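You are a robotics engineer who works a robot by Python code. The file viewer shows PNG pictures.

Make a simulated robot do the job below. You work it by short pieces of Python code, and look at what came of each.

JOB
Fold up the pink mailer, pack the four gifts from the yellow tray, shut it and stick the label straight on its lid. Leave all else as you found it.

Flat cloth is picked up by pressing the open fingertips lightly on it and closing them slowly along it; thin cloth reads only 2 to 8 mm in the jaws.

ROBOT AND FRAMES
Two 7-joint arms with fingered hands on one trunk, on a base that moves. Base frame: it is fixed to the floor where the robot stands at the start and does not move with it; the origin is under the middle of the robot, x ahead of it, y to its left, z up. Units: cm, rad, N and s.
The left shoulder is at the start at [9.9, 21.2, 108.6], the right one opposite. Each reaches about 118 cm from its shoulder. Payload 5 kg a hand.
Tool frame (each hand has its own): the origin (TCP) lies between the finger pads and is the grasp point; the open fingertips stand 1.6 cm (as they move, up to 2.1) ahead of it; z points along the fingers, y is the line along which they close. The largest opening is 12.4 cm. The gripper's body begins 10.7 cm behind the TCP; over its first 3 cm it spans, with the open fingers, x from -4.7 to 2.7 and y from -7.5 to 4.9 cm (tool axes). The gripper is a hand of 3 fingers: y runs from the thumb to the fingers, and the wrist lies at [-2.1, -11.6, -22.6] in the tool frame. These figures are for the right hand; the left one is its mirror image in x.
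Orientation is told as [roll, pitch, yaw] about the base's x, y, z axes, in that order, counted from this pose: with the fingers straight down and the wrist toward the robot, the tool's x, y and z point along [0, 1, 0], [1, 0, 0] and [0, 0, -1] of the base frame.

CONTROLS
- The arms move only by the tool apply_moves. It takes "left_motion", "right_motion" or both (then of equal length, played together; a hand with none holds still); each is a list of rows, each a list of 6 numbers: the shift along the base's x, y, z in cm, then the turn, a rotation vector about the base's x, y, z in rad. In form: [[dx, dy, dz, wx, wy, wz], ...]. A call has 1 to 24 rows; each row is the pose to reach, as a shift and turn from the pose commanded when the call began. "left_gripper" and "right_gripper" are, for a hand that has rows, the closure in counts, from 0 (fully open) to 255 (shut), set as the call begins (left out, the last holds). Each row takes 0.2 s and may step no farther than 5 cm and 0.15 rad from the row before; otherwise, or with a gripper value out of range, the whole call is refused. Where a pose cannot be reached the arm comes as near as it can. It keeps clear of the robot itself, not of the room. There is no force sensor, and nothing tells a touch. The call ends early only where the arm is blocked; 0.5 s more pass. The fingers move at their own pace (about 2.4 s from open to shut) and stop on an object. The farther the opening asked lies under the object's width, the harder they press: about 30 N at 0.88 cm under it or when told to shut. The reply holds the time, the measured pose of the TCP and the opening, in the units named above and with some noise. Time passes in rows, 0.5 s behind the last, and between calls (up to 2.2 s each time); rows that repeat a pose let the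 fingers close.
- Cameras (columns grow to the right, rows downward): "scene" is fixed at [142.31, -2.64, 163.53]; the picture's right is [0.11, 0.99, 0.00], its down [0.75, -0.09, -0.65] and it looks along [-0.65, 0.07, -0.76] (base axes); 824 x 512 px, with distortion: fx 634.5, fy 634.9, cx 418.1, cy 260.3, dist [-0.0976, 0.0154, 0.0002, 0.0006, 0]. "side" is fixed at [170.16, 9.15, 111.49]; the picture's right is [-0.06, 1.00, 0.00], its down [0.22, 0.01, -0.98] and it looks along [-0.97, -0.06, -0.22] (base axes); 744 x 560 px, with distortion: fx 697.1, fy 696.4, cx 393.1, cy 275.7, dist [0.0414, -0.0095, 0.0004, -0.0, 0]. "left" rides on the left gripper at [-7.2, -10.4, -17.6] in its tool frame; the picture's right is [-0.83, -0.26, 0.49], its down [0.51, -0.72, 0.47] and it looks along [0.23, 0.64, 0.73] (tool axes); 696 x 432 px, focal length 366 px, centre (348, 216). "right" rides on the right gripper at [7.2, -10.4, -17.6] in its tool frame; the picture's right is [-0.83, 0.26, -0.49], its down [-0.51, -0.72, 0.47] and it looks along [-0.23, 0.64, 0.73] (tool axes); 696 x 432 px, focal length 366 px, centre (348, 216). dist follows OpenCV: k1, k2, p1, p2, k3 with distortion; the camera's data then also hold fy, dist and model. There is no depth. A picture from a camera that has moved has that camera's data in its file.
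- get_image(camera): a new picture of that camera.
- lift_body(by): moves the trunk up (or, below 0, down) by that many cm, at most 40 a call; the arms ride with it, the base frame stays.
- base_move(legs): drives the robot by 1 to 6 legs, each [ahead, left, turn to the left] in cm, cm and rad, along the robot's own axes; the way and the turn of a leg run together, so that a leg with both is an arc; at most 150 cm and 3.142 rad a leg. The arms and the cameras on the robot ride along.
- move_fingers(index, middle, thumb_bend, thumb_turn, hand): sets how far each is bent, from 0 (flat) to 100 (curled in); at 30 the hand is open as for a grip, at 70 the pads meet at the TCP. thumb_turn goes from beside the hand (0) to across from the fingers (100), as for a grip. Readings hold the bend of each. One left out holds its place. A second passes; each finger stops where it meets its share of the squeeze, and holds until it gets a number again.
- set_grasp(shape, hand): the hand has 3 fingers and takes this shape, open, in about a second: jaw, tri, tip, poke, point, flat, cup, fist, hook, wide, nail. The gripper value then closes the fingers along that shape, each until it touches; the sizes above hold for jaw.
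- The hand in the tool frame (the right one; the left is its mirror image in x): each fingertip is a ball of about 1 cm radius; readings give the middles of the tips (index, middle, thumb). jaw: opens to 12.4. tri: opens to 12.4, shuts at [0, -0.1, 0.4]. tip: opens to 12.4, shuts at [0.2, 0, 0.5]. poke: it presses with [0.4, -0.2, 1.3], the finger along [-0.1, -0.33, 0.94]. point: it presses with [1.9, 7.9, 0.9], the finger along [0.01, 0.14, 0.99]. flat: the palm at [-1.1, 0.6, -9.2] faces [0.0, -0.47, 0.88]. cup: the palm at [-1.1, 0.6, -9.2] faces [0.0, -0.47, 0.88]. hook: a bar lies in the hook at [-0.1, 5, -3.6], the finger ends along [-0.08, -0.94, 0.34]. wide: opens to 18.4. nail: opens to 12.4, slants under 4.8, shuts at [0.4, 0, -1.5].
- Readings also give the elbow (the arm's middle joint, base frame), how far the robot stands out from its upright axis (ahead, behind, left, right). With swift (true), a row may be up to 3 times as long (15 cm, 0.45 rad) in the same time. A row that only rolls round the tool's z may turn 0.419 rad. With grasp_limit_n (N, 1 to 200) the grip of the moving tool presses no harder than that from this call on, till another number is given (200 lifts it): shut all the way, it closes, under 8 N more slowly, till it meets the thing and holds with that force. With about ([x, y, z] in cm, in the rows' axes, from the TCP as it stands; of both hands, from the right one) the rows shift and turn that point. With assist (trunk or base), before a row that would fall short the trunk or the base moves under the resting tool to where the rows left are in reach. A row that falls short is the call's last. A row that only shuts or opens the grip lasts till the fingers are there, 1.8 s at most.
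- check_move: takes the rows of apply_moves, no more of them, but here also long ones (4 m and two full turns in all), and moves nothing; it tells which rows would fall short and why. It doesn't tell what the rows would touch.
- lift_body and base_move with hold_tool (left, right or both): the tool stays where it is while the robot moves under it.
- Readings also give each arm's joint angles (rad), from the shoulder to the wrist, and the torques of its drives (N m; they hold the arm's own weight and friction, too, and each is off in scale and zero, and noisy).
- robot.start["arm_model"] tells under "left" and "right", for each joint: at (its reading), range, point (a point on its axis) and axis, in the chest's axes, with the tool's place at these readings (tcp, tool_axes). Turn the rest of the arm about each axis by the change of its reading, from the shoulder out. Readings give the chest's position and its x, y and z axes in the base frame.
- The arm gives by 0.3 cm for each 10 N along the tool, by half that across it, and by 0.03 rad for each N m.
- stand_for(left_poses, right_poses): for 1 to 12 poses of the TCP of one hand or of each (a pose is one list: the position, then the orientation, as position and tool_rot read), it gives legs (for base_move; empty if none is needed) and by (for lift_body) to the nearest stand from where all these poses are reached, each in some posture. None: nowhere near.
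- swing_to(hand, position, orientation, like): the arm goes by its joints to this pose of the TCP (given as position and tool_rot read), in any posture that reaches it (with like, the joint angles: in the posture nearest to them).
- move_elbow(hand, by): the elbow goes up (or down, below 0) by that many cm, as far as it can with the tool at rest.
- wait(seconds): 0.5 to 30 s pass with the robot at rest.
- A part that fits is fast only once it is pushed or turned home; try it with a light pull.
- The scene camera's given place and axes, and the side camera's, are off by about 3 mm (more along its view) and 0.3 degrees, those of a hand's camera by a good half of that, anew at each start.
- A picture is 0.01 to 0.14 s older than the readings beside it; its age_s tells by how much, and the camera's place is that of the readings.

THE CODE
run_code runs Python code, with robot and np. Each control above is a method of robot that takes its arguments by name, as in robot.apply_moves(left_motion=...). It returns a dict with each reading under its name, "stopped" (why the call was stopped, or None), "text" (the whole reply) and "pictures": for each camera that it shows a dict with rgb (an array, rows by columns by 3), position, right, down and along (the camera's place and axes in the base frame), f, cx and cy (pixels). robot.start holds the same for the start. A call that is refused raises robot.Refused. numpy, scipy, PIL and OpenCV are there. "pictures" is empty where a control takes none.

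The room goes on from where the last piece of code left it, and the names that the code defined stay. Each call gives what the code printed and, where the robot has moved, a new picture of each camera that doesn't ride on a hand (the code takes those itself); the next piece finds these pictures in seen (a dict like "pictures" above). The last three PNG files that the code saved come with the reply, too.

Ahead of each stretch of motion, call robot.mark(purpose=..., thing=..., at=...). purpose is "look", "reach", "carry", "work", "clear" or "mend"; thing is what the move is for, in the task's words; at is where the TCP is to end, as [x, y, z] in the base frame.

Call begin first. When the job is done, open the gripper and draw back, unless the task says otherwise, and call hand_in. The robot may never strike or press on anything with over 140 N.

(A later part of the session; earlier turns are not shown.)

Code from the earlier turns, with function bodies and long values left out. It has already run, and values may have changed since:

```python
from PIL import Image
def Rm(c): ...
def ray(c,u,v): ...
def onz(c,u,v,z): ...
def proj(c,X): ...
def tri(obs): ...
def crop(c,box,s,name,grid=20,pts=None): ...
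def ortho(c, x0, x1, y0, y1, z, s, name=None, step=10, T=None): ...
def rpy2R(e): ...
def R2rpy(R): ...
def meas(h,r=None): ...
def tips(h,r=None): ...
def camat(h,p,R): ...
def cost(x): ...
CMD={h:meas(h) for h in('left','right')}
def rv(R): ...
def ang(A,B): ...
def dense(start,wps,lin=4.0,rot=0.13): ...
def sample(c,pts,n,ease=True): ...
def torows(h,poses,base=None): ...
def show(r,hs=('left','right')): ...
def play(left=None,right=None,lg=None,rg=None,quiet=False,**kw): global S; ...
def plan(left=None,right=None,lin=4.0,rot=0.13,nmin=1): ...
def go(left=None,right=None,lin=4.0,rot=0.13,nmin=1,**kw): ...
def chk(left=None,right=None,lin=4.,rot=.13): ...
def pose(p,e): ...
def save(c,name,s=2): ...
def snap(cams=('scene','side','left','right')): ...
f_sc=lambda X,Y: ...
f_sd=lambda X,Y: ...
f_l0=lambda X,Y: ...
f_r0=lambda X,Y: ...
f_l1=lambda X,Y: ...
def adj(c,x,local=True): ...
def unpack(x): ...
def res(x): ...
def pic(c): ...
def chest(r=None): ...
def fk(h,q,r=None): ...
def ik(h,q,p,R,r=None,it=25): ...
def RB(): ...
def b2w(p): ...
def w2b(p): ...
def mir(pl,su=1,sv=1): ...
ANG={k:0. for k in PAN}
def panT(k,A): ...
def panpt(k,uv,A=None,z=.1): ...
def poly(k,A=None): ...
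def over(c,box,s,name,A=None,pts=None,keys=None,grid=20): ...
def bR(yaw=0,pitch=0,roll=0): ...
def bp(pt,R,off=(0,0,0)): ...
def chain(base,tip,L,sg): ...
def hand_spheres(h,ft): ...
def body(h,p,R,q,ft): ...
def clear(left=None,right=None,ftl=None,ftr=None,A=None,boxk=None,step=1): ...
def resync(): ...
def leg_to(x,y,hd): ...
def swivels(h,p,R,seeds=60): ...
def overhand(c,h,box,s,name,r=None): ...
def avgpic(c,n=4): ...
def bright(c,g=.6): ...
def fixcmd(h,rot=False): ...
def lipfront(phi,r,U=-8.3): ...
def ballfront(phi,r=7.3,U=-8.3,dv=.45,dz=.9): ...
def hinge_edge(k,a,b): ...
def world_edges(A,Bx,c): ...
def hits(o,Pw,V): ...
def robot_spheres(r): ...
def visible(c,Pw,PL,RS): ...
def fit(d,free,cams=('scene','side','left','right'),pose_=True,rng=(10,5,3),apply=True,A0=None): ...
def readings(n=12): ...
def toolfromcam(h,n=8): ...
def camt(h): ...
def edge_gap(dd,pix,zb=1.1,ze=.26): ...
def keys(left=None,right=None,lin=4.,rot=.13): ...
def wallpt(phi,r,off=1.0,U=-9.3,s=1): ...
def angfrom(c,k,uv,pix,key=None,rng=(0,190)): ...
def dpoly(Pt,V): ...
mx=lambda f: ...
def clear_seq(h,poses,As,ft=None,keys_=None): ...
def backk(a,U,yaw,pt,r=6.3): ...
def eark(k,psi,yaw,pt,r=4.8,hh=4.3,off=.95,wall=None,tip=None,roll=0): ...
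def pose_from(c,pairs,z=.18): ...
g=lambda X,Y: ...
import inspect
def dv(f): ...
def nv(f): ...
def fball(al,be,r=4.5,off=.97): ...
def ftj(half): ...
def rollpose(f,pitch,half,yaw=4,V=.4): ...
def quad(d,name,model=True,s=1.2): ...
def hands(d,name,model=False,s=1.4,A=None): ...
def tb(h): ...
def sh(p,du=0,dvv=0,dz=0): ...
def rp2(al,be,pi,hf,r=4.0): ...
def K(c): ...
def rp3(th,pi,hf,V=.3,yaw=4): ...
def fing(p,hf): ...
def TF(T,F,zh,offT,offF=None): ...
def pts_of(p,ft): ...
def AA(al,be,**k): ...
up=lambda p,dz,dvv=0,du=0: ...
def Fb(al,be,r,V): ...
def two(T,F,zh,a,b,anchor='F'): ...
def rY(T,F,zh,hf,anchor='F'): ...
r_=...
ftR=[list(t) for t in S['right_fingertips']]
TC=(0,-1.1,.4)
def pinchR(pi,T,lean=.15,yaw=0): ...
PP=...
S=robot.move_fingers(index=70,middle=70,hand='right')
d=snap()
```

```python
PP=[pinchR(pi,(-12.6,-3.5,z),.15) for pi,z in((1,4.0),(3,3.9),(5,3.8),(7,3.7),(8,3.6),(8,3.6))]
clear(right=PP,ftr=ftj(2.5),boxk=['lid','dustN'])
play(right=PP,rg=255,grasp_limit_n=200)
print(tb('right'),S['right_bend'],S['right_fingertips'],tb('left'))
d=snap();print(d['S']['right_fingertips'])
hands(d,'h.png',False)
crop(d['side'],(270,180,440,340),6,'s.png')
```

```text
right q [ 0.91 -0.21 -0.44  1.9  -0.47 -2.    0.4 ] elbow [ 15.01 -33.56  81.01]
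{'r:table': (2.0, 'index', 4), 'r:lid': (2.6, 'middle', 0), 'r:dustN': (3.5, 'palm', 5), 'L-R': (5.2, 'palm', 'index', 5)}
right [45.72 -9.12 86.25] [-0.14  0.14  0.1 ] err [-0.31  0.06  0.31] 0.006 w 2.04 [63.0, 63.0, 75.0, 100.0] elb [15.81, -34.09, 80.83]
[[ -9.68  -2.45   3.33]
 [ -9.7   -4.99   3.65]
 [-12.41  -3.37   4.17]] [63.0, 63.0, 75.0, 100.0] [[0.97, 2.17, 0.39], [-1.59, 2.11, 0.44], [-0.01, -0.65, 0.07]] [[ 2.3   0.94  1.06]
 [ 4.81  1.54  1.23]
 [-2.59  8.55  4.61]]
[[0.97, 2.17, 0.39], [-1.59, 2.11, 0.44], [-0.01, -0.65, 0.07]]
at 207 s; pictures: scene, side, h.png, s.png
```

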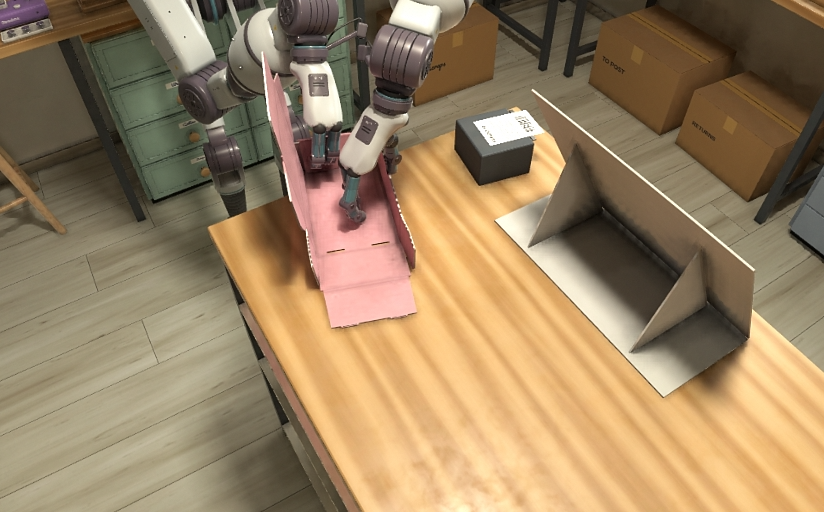

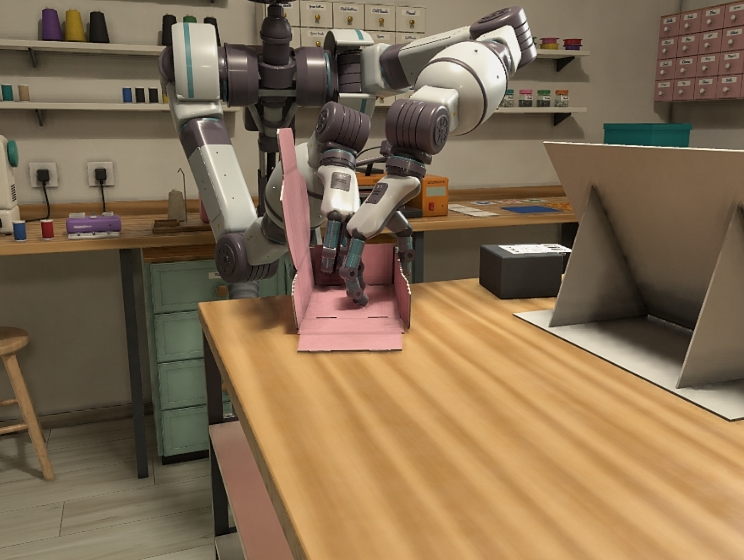

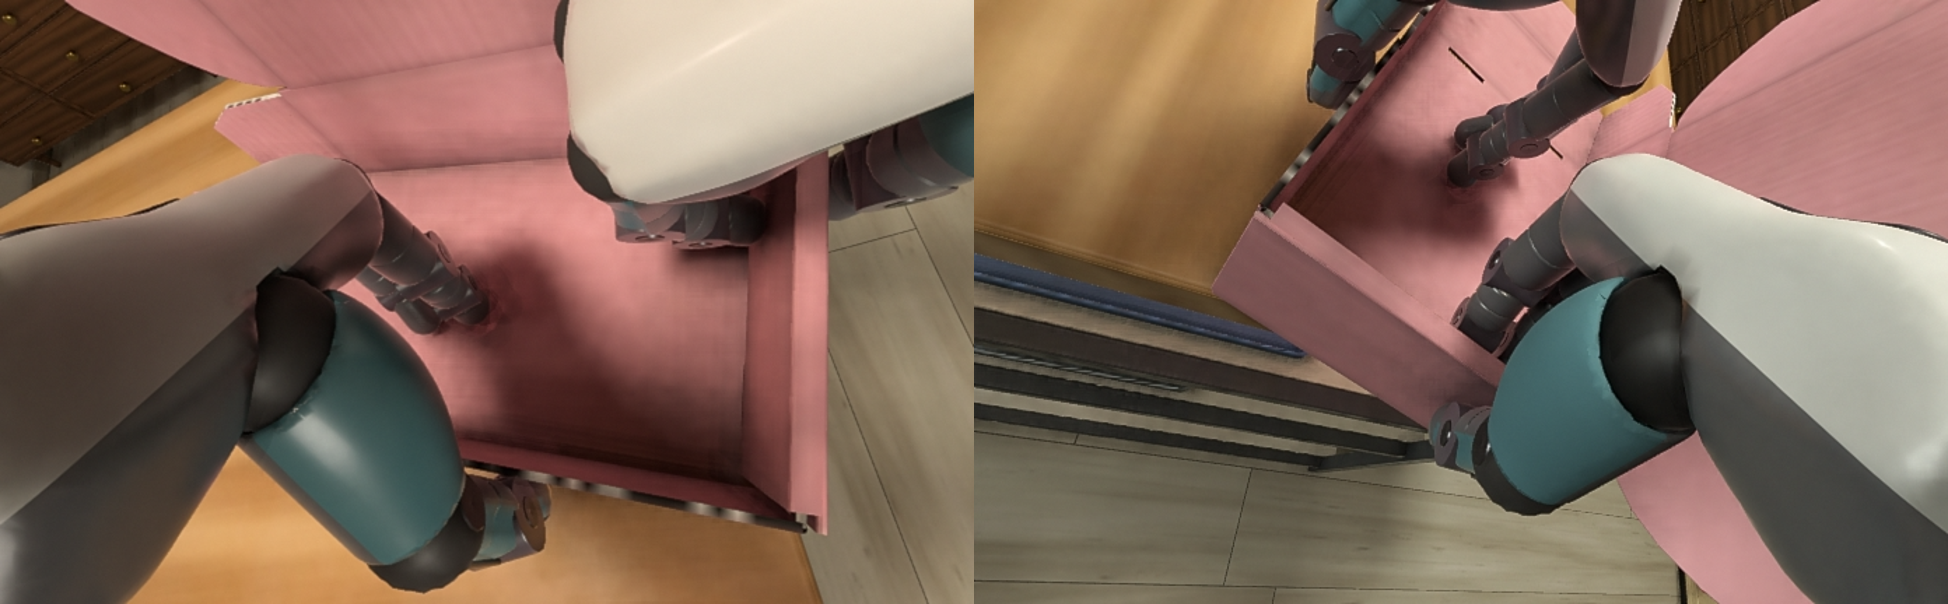

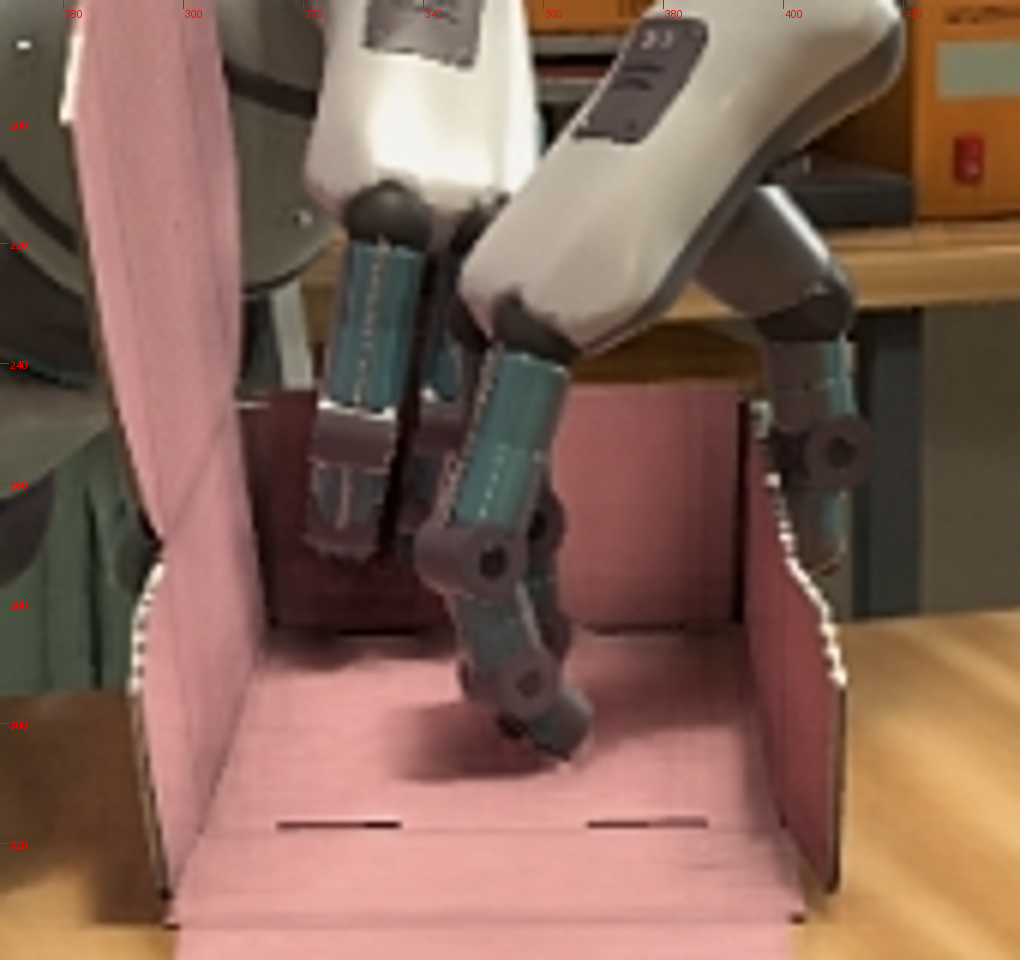

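```python
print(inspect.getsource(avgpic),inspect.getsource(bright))
cl=avgpic('left',6);cs=avgpic('side',8)
fit(d,['front','back','lid'],A0={**ANG,'outN':90,'brN':88,'inN':90})
crop(cl,(480,120,620,400),4,'l.png');crop(cs,(305,235,405,295),12,'s.png')
over(cl,(480,120,620,400),4,'l2.png',keys=['base','inN','brN','outN'])
```

```text
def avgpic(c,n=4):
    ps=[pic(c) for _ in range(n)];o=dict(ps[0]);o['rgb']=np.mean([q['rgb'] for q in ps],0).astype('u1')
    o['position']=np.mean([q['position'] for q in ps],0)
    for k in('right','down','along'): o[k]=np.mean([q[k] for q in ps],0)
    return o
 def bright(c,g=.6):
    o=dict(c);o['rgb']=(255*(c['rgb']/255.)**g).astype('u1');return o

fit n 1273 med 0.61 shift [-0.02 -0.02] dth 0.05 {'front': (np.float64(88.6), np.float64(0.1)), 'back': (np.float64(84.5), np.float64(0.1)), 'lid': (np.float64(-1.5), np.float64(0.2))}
at 207 s; pictures: l.png, s.png, l2.png
```

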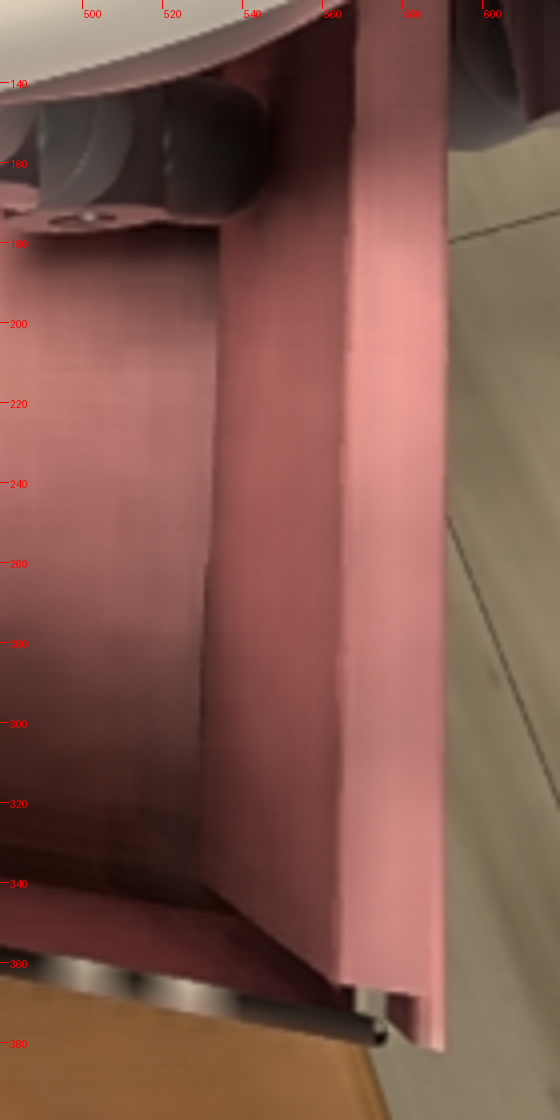

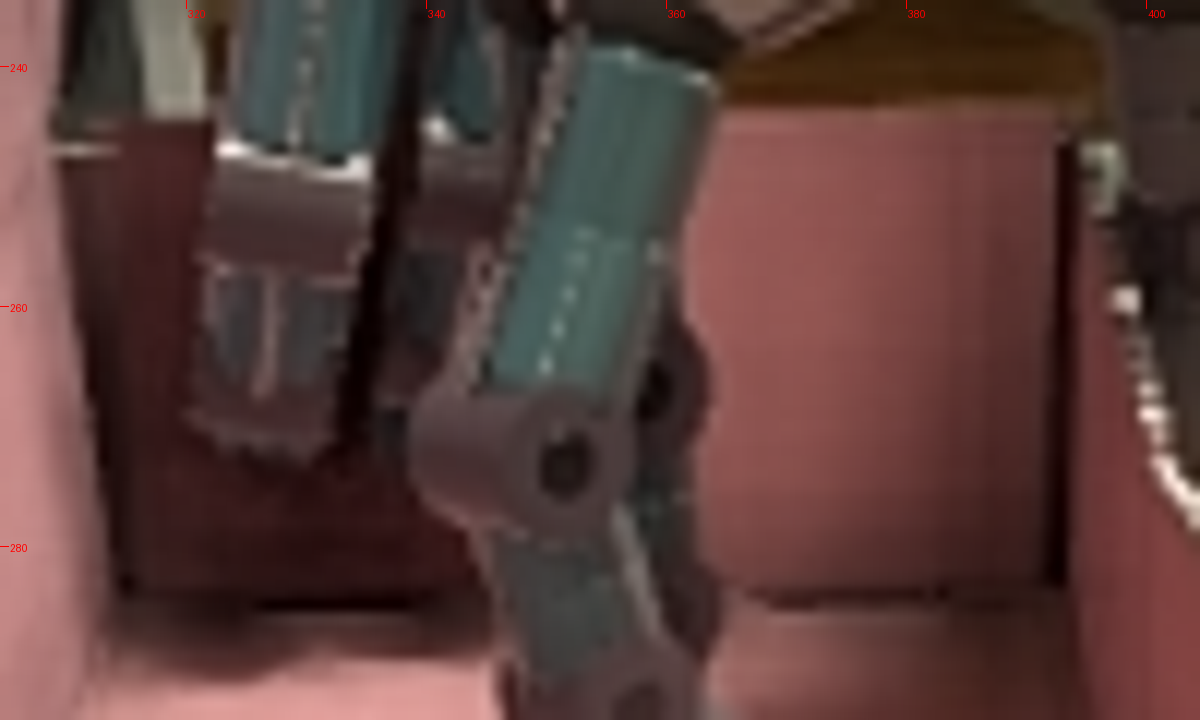

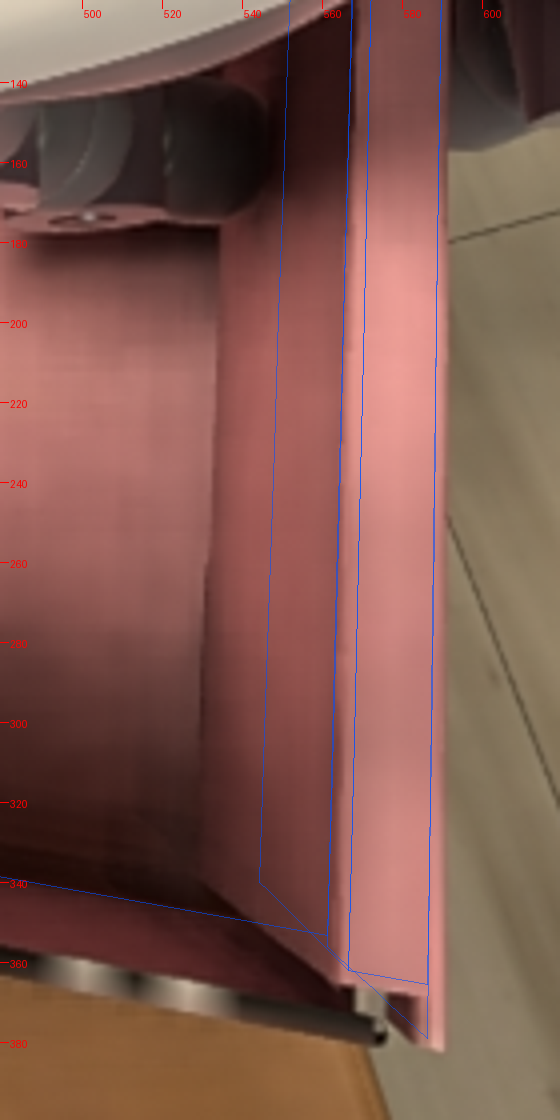

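```python
def rotabout(p,c,axis,deg):
    Rr=Rot.from_rotvec(RB()@np.array(axis,float)*np.radians(deg)).as_matrix();cw=b2w(c);return (cw+Rr@(p[0]-cw),Rr@p[1])
try: Rot
except NameError:
    from scipy.spatial.transform import Rotation as Rot
p0=CMD['right'];cen=(-11.05,-3.4,3.8)
PP=[sh(rotabout(p0,cen,(0,1,0),-a),0,0,.3*a/28) for a in(7,14,21,28)]
print(pts_of(PP[-1],S['right_fingertips']))
play(right=PP)
print(tb('right'),S['right_bend'],S['right_fingertips'],tb('left'))
d=snap();cl=avgpic('left',4)
crop(cl,(480,120,620,400),4,'l.png');hands(d,'h.png')
```

```text
[[ -9.19  -2.51   4.2 ]
 [ -9.36  -5.05   4.49]
 [-12.    -3.43   3.67]]
right [45.8  -9.14 86.04] [-0.15 -0.34  0.1 ] err [-0.26  0.04 -0.01] 0.007 w 1.8 [63.0, 61.0, 75.0, 100.0] elb [16.17, -44.44, 78.08]
[[ -9.39  -2.67   4.2 ]
 [ -9.28  -4.9    4.42]
 [-12.11  -3.48   3.85]] [63.0, 61.0, 75.0, 100.0] [[0.76, 2.23, 0.41], [-1.48, 2.41, 0.57], [-0.14, -0.45, -0.05]] [[ 2.42  0.77  0.97]
 [ 4.92  1.55  1.24]
 [-2.49  8.55  4.59]]
at 208 s; pictures: scene, side, l.png, h.png
```

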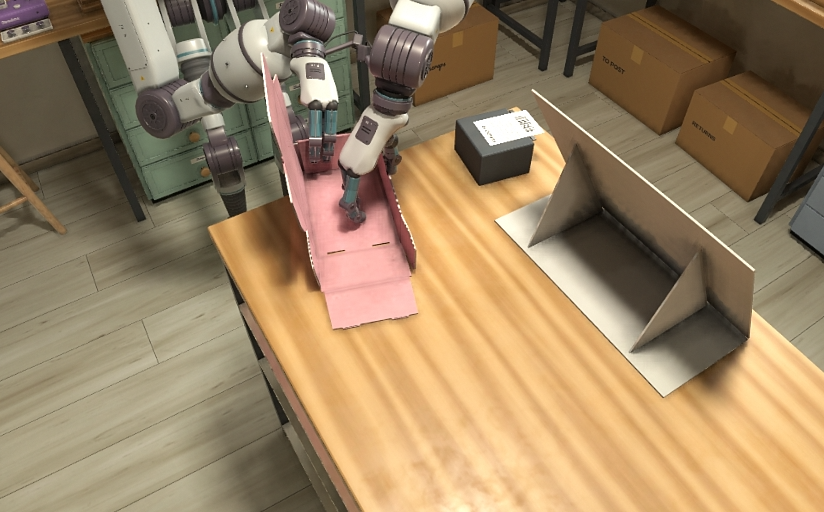

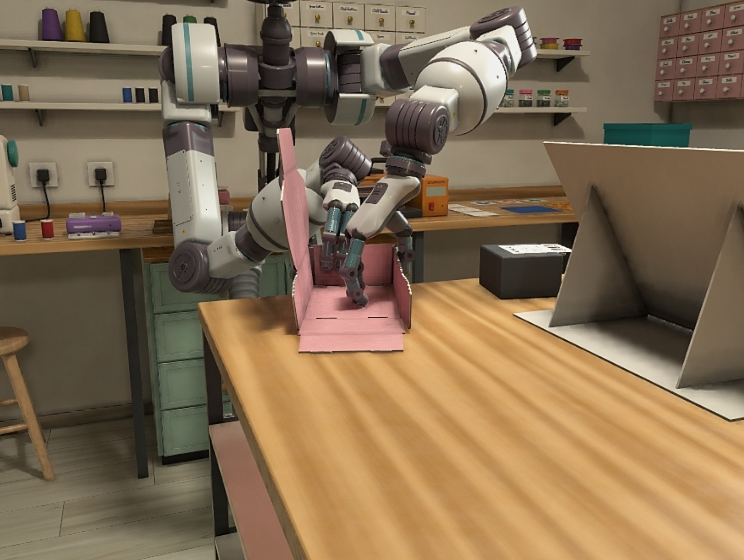

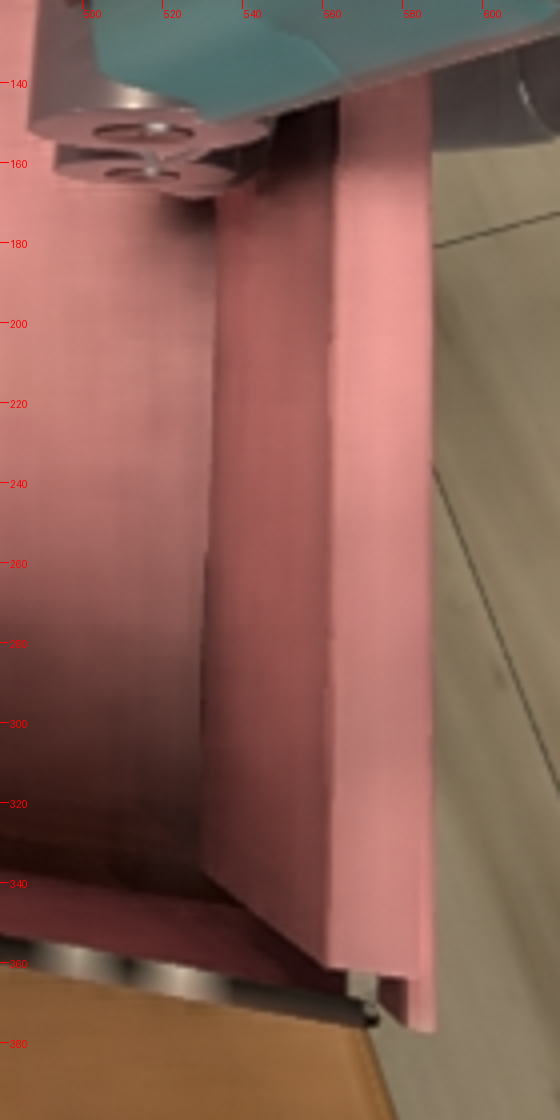

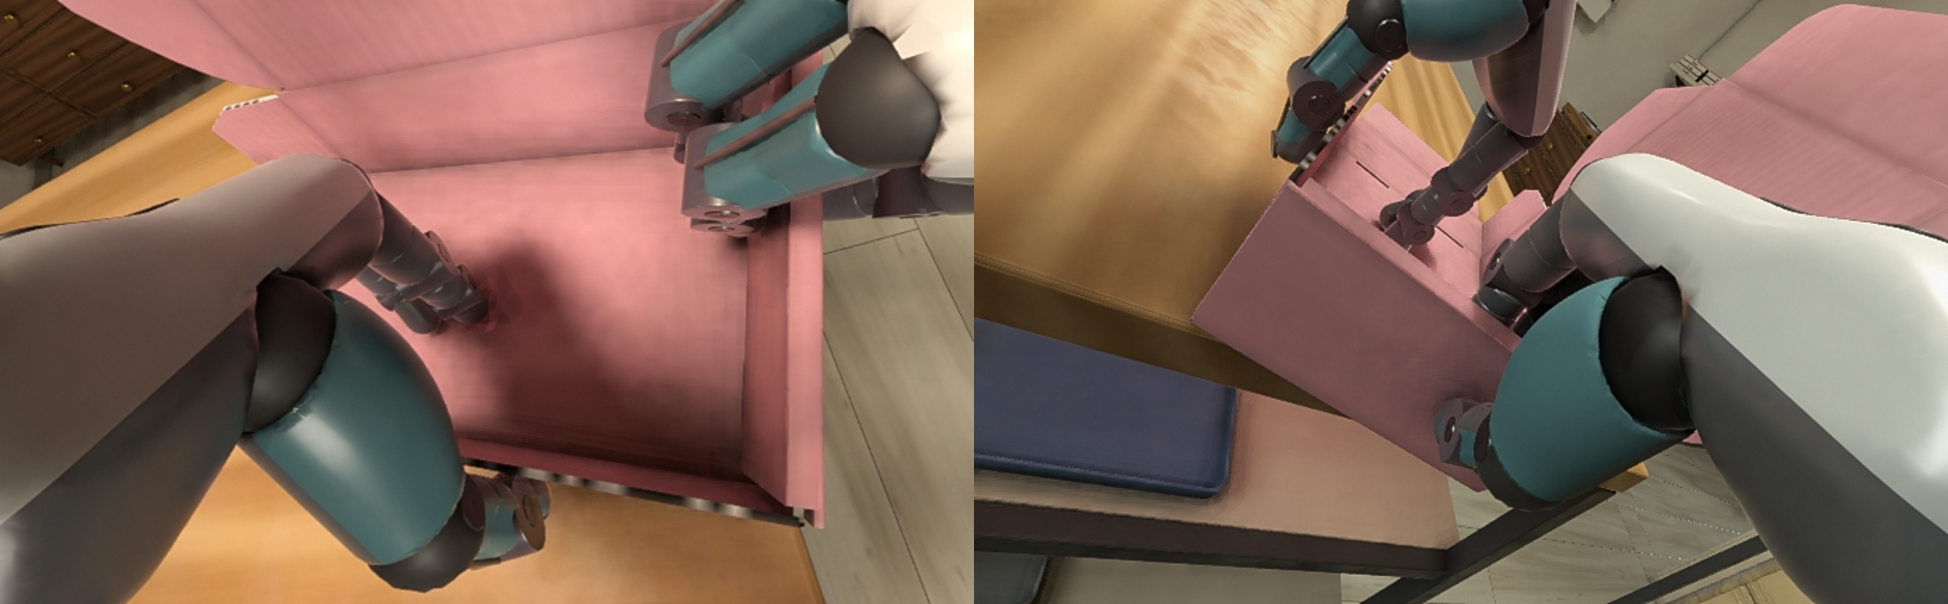

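```python
fit(d,['front','back','lid'])
print(tb('right'))
S=robot.move_fingers(index=57,middle=57,hand='right');print(tb('right'),S['right_bend'],S['right_fingertips'])
def pin(pi,U,V,Z,lean=.1):
    p=pinchR(pi,(0,0,0),lean);return bp((U,V,Z),p[1],(0,-.6,.1))
t=tb('right')[2]
PP=[pin(-15,t[0]+.05,-3.3,2.7,.12),pin(-9,t[0]+.05,-3.1,1.55,.08)]
print([pts_of(p,S['right_fingertips']).tolist() for p in PP]);clear(right=PP,boxk=['lid','dustN','back','brN'])
play(**keys(right=PP,lin=1.4))
print(tb('right'))
d=snap();cl=avgpic('left',3);crop(cl,(480,120,620,400),4,'l.png');hands(d,'h.png')
```

```text
fit n 1390 med 0.66 shift [ 0.27 -0.08] dth 0.51 {'front': (np.float64(87.8), np.float64(0.1)), 'back': (np.float64(85.4), np.float64(0.1)), 'lid': (np.float64(-2.5), np.float64(0.2))}
[[ -9.68  -2.5    4.2 ]
 [ -9.59  -4.74   4.42]
 [-12.41  -3.3    3.85]]
[[ -8.09  -2.39   5.04]
 [ -8.78  -4.73   4.68]
 [-12.58  -3.31   3.7 ]] [53.0, 55.0, 65.0, 100.0] [[0.86, 3.88, 0.23], [-1.44, 3.13, 0.68], [-0.14, -0.79, 0.07]]
[[[-8.14, -2.46, 3.64], [-8.82, -4.8, 3.27], [-12.73, -3.44, 2.7]], [[-8.07, -2.25, 2.06], [-8.77, -4.58, 1.68], [-12.72, -3.24, 1.56]]]
right q [ 0.84 -0.   -0.65  2.02 -0.46 -1.79  0.67] elbow [ 15.53 -43.24  78.2 ]
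{'r:table': (1.0, 'middle', 1), 'r:lid': (2.4, 'middle', 0), 'r:dustN': (2.5, 'palm', 1), 'r:back': (1.8, 'middle', 0), 'r:brN': (1.9, 'index', 1), 'L-R': (6.9, 'index', 'index', 1)}
right [45.55 -8.88 83.86] [-0.07 -0.16  0.11] err [-0.25  0.18  0.02] 0.008 w 2.46 [56.0, 56.0, 75.0, 100.0] elb [15.46, -43.24, 78.38]
[[ -8.92  -2.03   1.91]
 [ -8.99  -4.46   2.01]
 [-12.76  -2.91   1.68]]
at 210 s; pictures: scene, side, l.png, h.png
```

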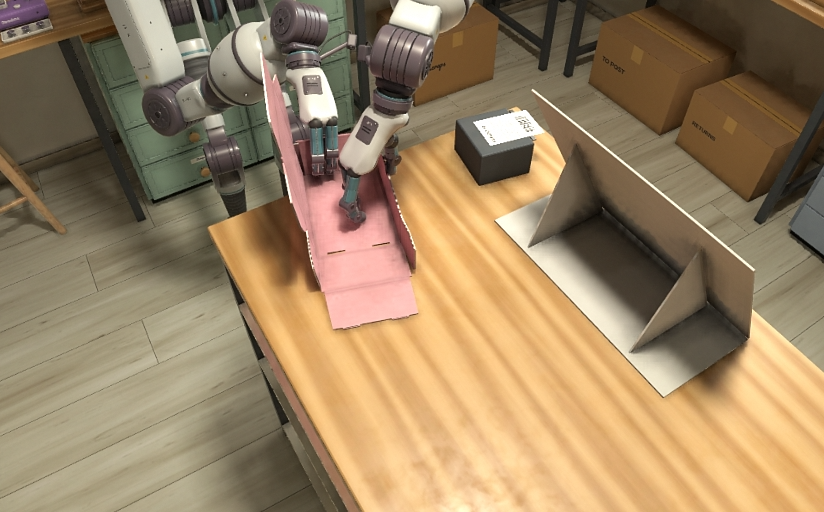

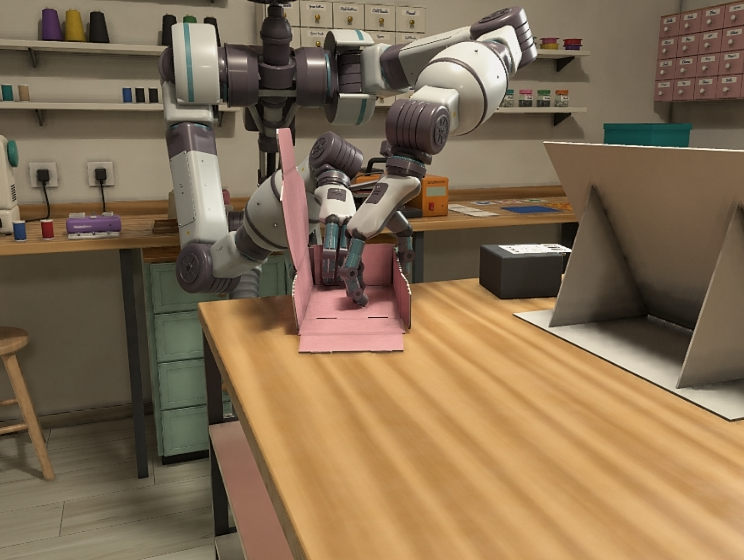

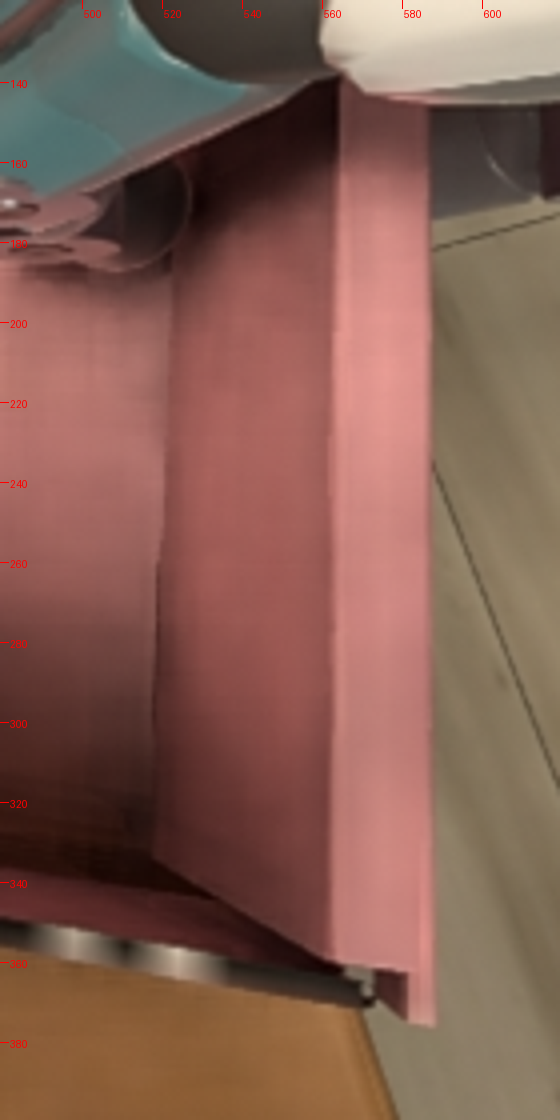

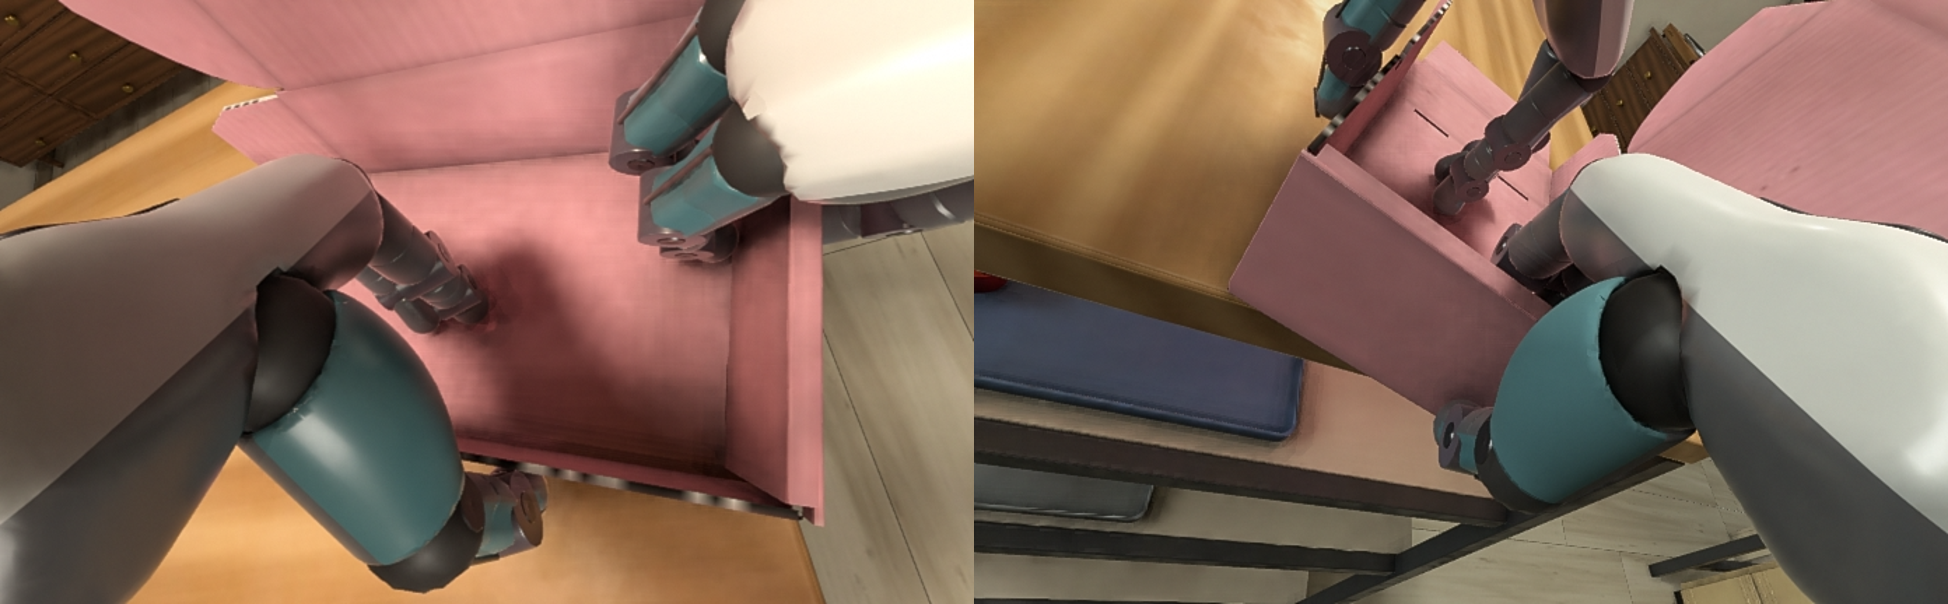

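```python
play(right=[CMD['right']],rg=255)
print(tb('right'),S['right_bend'],S['right_fingertips'])
d=snap();cl=avgpic('left',4);cs=avgpic('side',6);crop(cl,(480,120,620,400),4,'l.png');crop(cs,(305,235,405,295),12,'s.png');hands(d,'h.png')
```

```text
right [45.93 -8.93 83.81] [-0.07 -0.16  0.11] err [ 0.13  0.13 -0.03] 0.009 w 3.38 [55.0, 55.0, 65.0, 100.0] elb [15.46, -43.24, 78.38]
[[ -8.53  -2.2    1.65]
 [ -8.58  -4.57   1.97]
 [-13.24  -3.03   1.2 ]] [55.0, 55.0, 65.0, 100.0] [[0.8, 3.23, 0.53], [-1.58, 3.22, 0.38], [-0.03, -1.5, 0.28]]
at 211 s; pictures: scene, side, l.png, s.png, h.png
```

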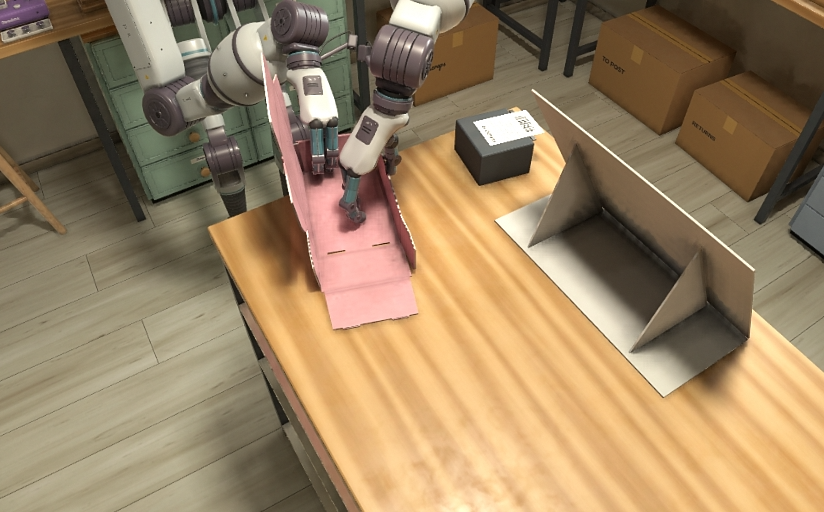

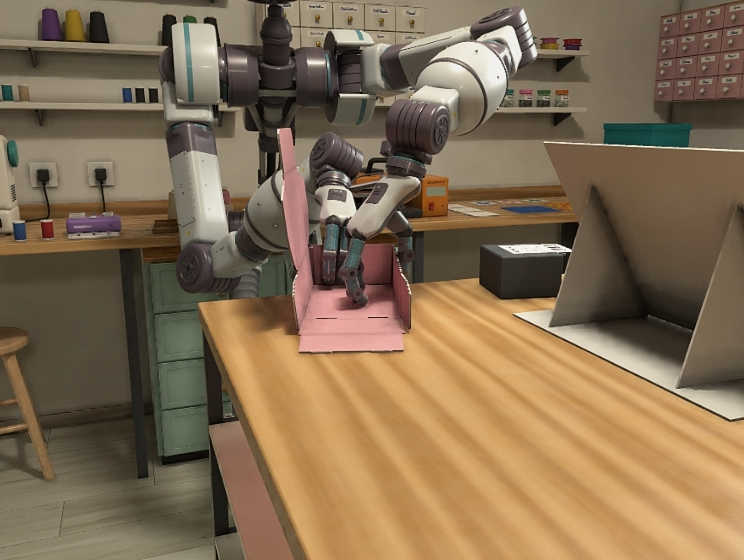

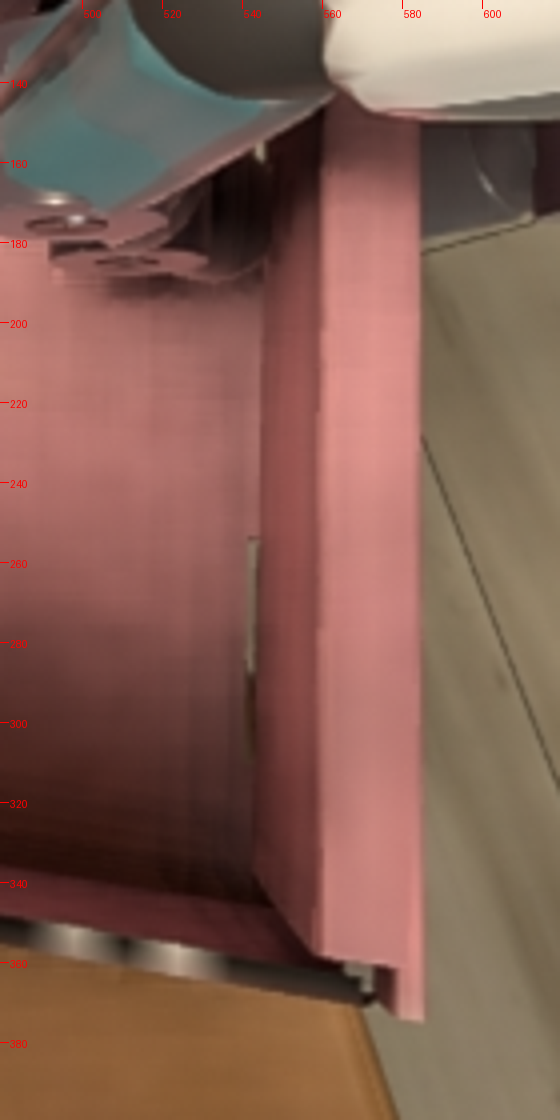

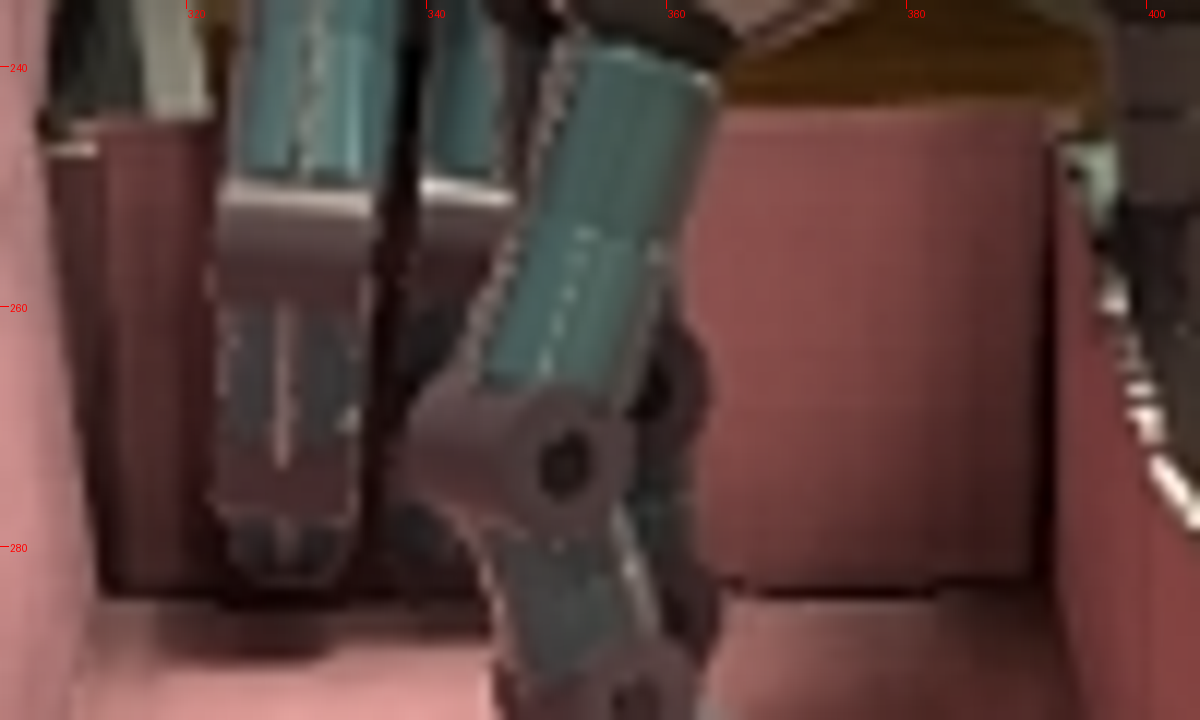

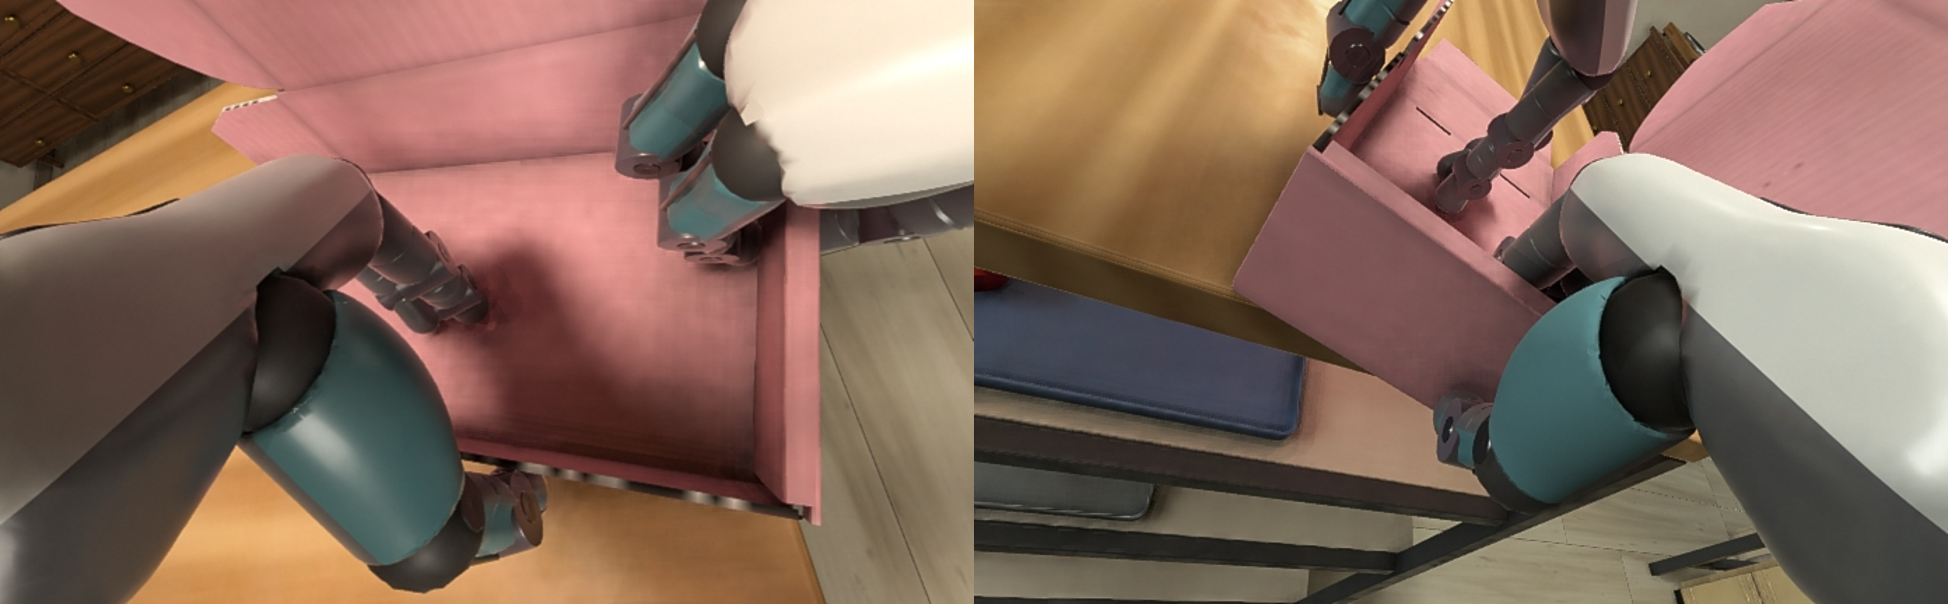

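```python
r_=robot.get_image(camera='right');print(r_['right_fingertips'],r_['right_bend'],tb('right') ,np.array([w2b(t) for t in tips('right',r_)]).round(2))
ftR=r_['right_fingertips']
p0=CMD['right'];tt=np.array([w2b(t) for t in tips('right',r_)]);cen=((tt[0]+tt[1])/2+tt[2])/2;print(cen)
PP=[rotabout(p0,cen,(0,1,0),a) for a in(6,12,18)]
clear_seq('right',PP,[AA(90,180,back=85)]*3,ftR);clear(right=PP,ftr=ftR)
cs0=cs
```

```text
Traceback (most recent call last):
  File "code102", line 1, in <module>
    r_=robot.get_image(camera='right');print(r_['right_fingertips'],r_['right_bend'],tb('right') ,np.array([w2b(t) for t in tips('right',r_)]).round(2))
                                             ~~^^^^^^^^^^^^^^^^^^^^
KeyError: 'right_fingertips'
at 211 s; pictures: none, as the robot has not moved
```

```python
r_=robot.check_move(right_motion=[[0,0,0,0,0,0]]);print(r_.keys(),r_['text'])
import re
def tipsnow(h):
    t=robot.check_move(**{h+'_motion':[[0,0,0,0,0,0]]})['text'];m=re.search(r'\(base frame\): (\[\[.*?\]\])',t);return np.array([w2b(np.array(x)) for x in eval(m.group(1))]).round(2)
tt=tipsnow('right');print(tt)
p0=CMD['right'];ftR=[list(p0[1].T@(b2w(t)-p0[0])) for t in tt];print(np.round(ftR,2))
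cen=((tt[0]+tt[1])/2+tt[2])/2
PP=[rotabout(p0,cen,(0,1,0),a) for a in(6,12,18)]
clear_seq('right',PP,[AA(90,180,back=85)]*3,ftR);clear(right=PP,ftr=ftR)
cs0=cs
```

```text
dict_keys(['stopped', 'text', 'every row is in reach', 'right fingertips at the last pose, as now bent (base frame)', 'pictures']) every row is in reach
right fingertips at the last pose, as now bent (base frame): [[47.7, -7.9, 83.9], [48.2, -10.2, 84.1], [45.4, -8.8, 84.0]]
[[ -9.94  -2.14   1.8 ]
 [ -9.69  -4.48   2.  ]
 [-12.32  -2.79   1.9 ]]
[[ 0.97  2.    0.18]
 [-1.38  2.28  0.21]
 [ 0.28 -0.34 -0.24]]
{'front': 86, 'back': 85, 'lid': 0, 'efN': 90, 'ebN': 90, 'outN': 90, 'brN': 90.0, 'inN': 90.0} [ 0.9 -0.  -0.6  2.  -0.4 -1.9  0.6]  {'table': '1.2 index14', 'base': '0.6 index14', 'ebN': '-0.0 thumb44', 'outN': '-0.2 thumb44', 'inN': '-0.0 index14'}
{'front': 86, 'back': 85, 'lid': 0, 'efN': 90, 'ebN': 90, 'outN': 90, 'brN': 90.0, 'inN': 90.0} [ 0.9 -0.1 -0.5  2.  -0.3 -1.9  0.6]  {'table': '1.1 index14', 'base': '0.5 index14', 'ebN': '-0.1 thumb44', 'outN': '-0.3 thumb44', 'inN': '-0.0 index14'}
{'front': 86, 'back': 85, 'lid': 0, 'efN': 90, 'ebN': 90, 'outN': 90, 'brN': 90.0, 'inN': 90.0} [ 0.9 -0.1 -0.5  1.9 -0.3 -2.   0.6]  {'table': '1.1 index13', 'base': '0.4 index14', 'ebN': '-0.1 thumb44', 'outN': '-0.3 thumb44', 'brN': '1.2 thumb37', 'inN': '-0.1 index14'}
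right q [ 0.93 -0.1  -0.5   1.91 -0.28 -2.    0.56] elbow [ 17.63 -38.02  80.43]
{'r:table': (1.1, 'index', 2), 'L-R': (5.8, 'palm', 'index', 2)}
at 211 s; pictures: scene, side
```

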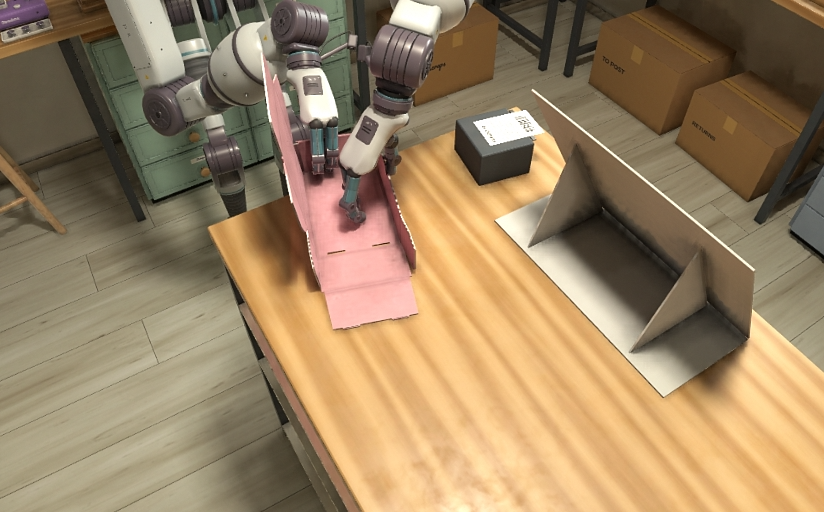

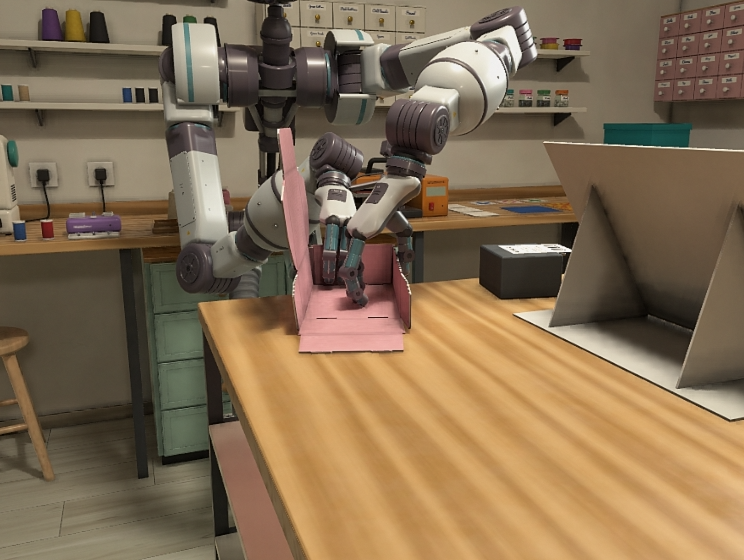

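```python
PP=[rotabout(p0,cen,(0,1,0),a) for a in(7,14,20)]
play(right=PP)
print(tb('right'),S['right_bend'],S['right_fingertips'])
d=snap();cl=avgpic('left',4);cs=avgpic('side',8);crop(cl,(480,120,620,400),4,'l.png')
crop(cs0,(345,235,405,295),12,'/tmp/a.bmp');crop(cs,(345,235,405,295),12,'/tmp/b.bmp')
def side2(fs,name):
    ims=[Image.open(f).convert('RGB') for f in fs];o=Image.new('RGB',(sum(i.width for i in ims),max(i.height for i in ims)));x=0
    for i in ims: o.paste(i,(x,0));x+=i.width
    o.save(name)
side2(['/tmp/a.bmp','/tmp/b.bmp'],'s.png');hands(d,'h.png')
print(cs0['rgb'][241:247,372:384,0].mean(1),cs['rgb'][241:247,372:384,0].mean(1));print(cs0['rgb'][280:288,370:380,0].mean(1),cs['rgb'][280:288,370:380,0].mean(1))
```

```text
right [45.62 -8.82 84.06] [-0.07  0.19  0.11] err [-0.18  0.24 -0.09] 0.009 w 1.8 [64.0, 64.0, 73.0, 100.0] elb [16.91, -36.66, 80.86]
[[-10.08  -2.07   1.18]
 [-10.06  -4.41   1.34]
 [-12.51  -2.73   1.97]] [64.0, 64.0, 73.0, 100.0] [[0.79, 2.13, 0.34], [-1.56, 2.12, 0.35], [0.11, -0.4, 0.06]]
[ 61.33  63.33  79.08 125.   125.67 121.5 ] [ 61.83  64.    79.42 125.5  122.67 116.5 ]
[ 87.2  82.9  73.7  63.6  33.4 111.2 112.6 112.6] [ 83.2  86.3  75.9  66.1  38.4 115.9 113.  112.1]
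at 212 s; pictures: scene, side, l.png, s.png, h.png
```

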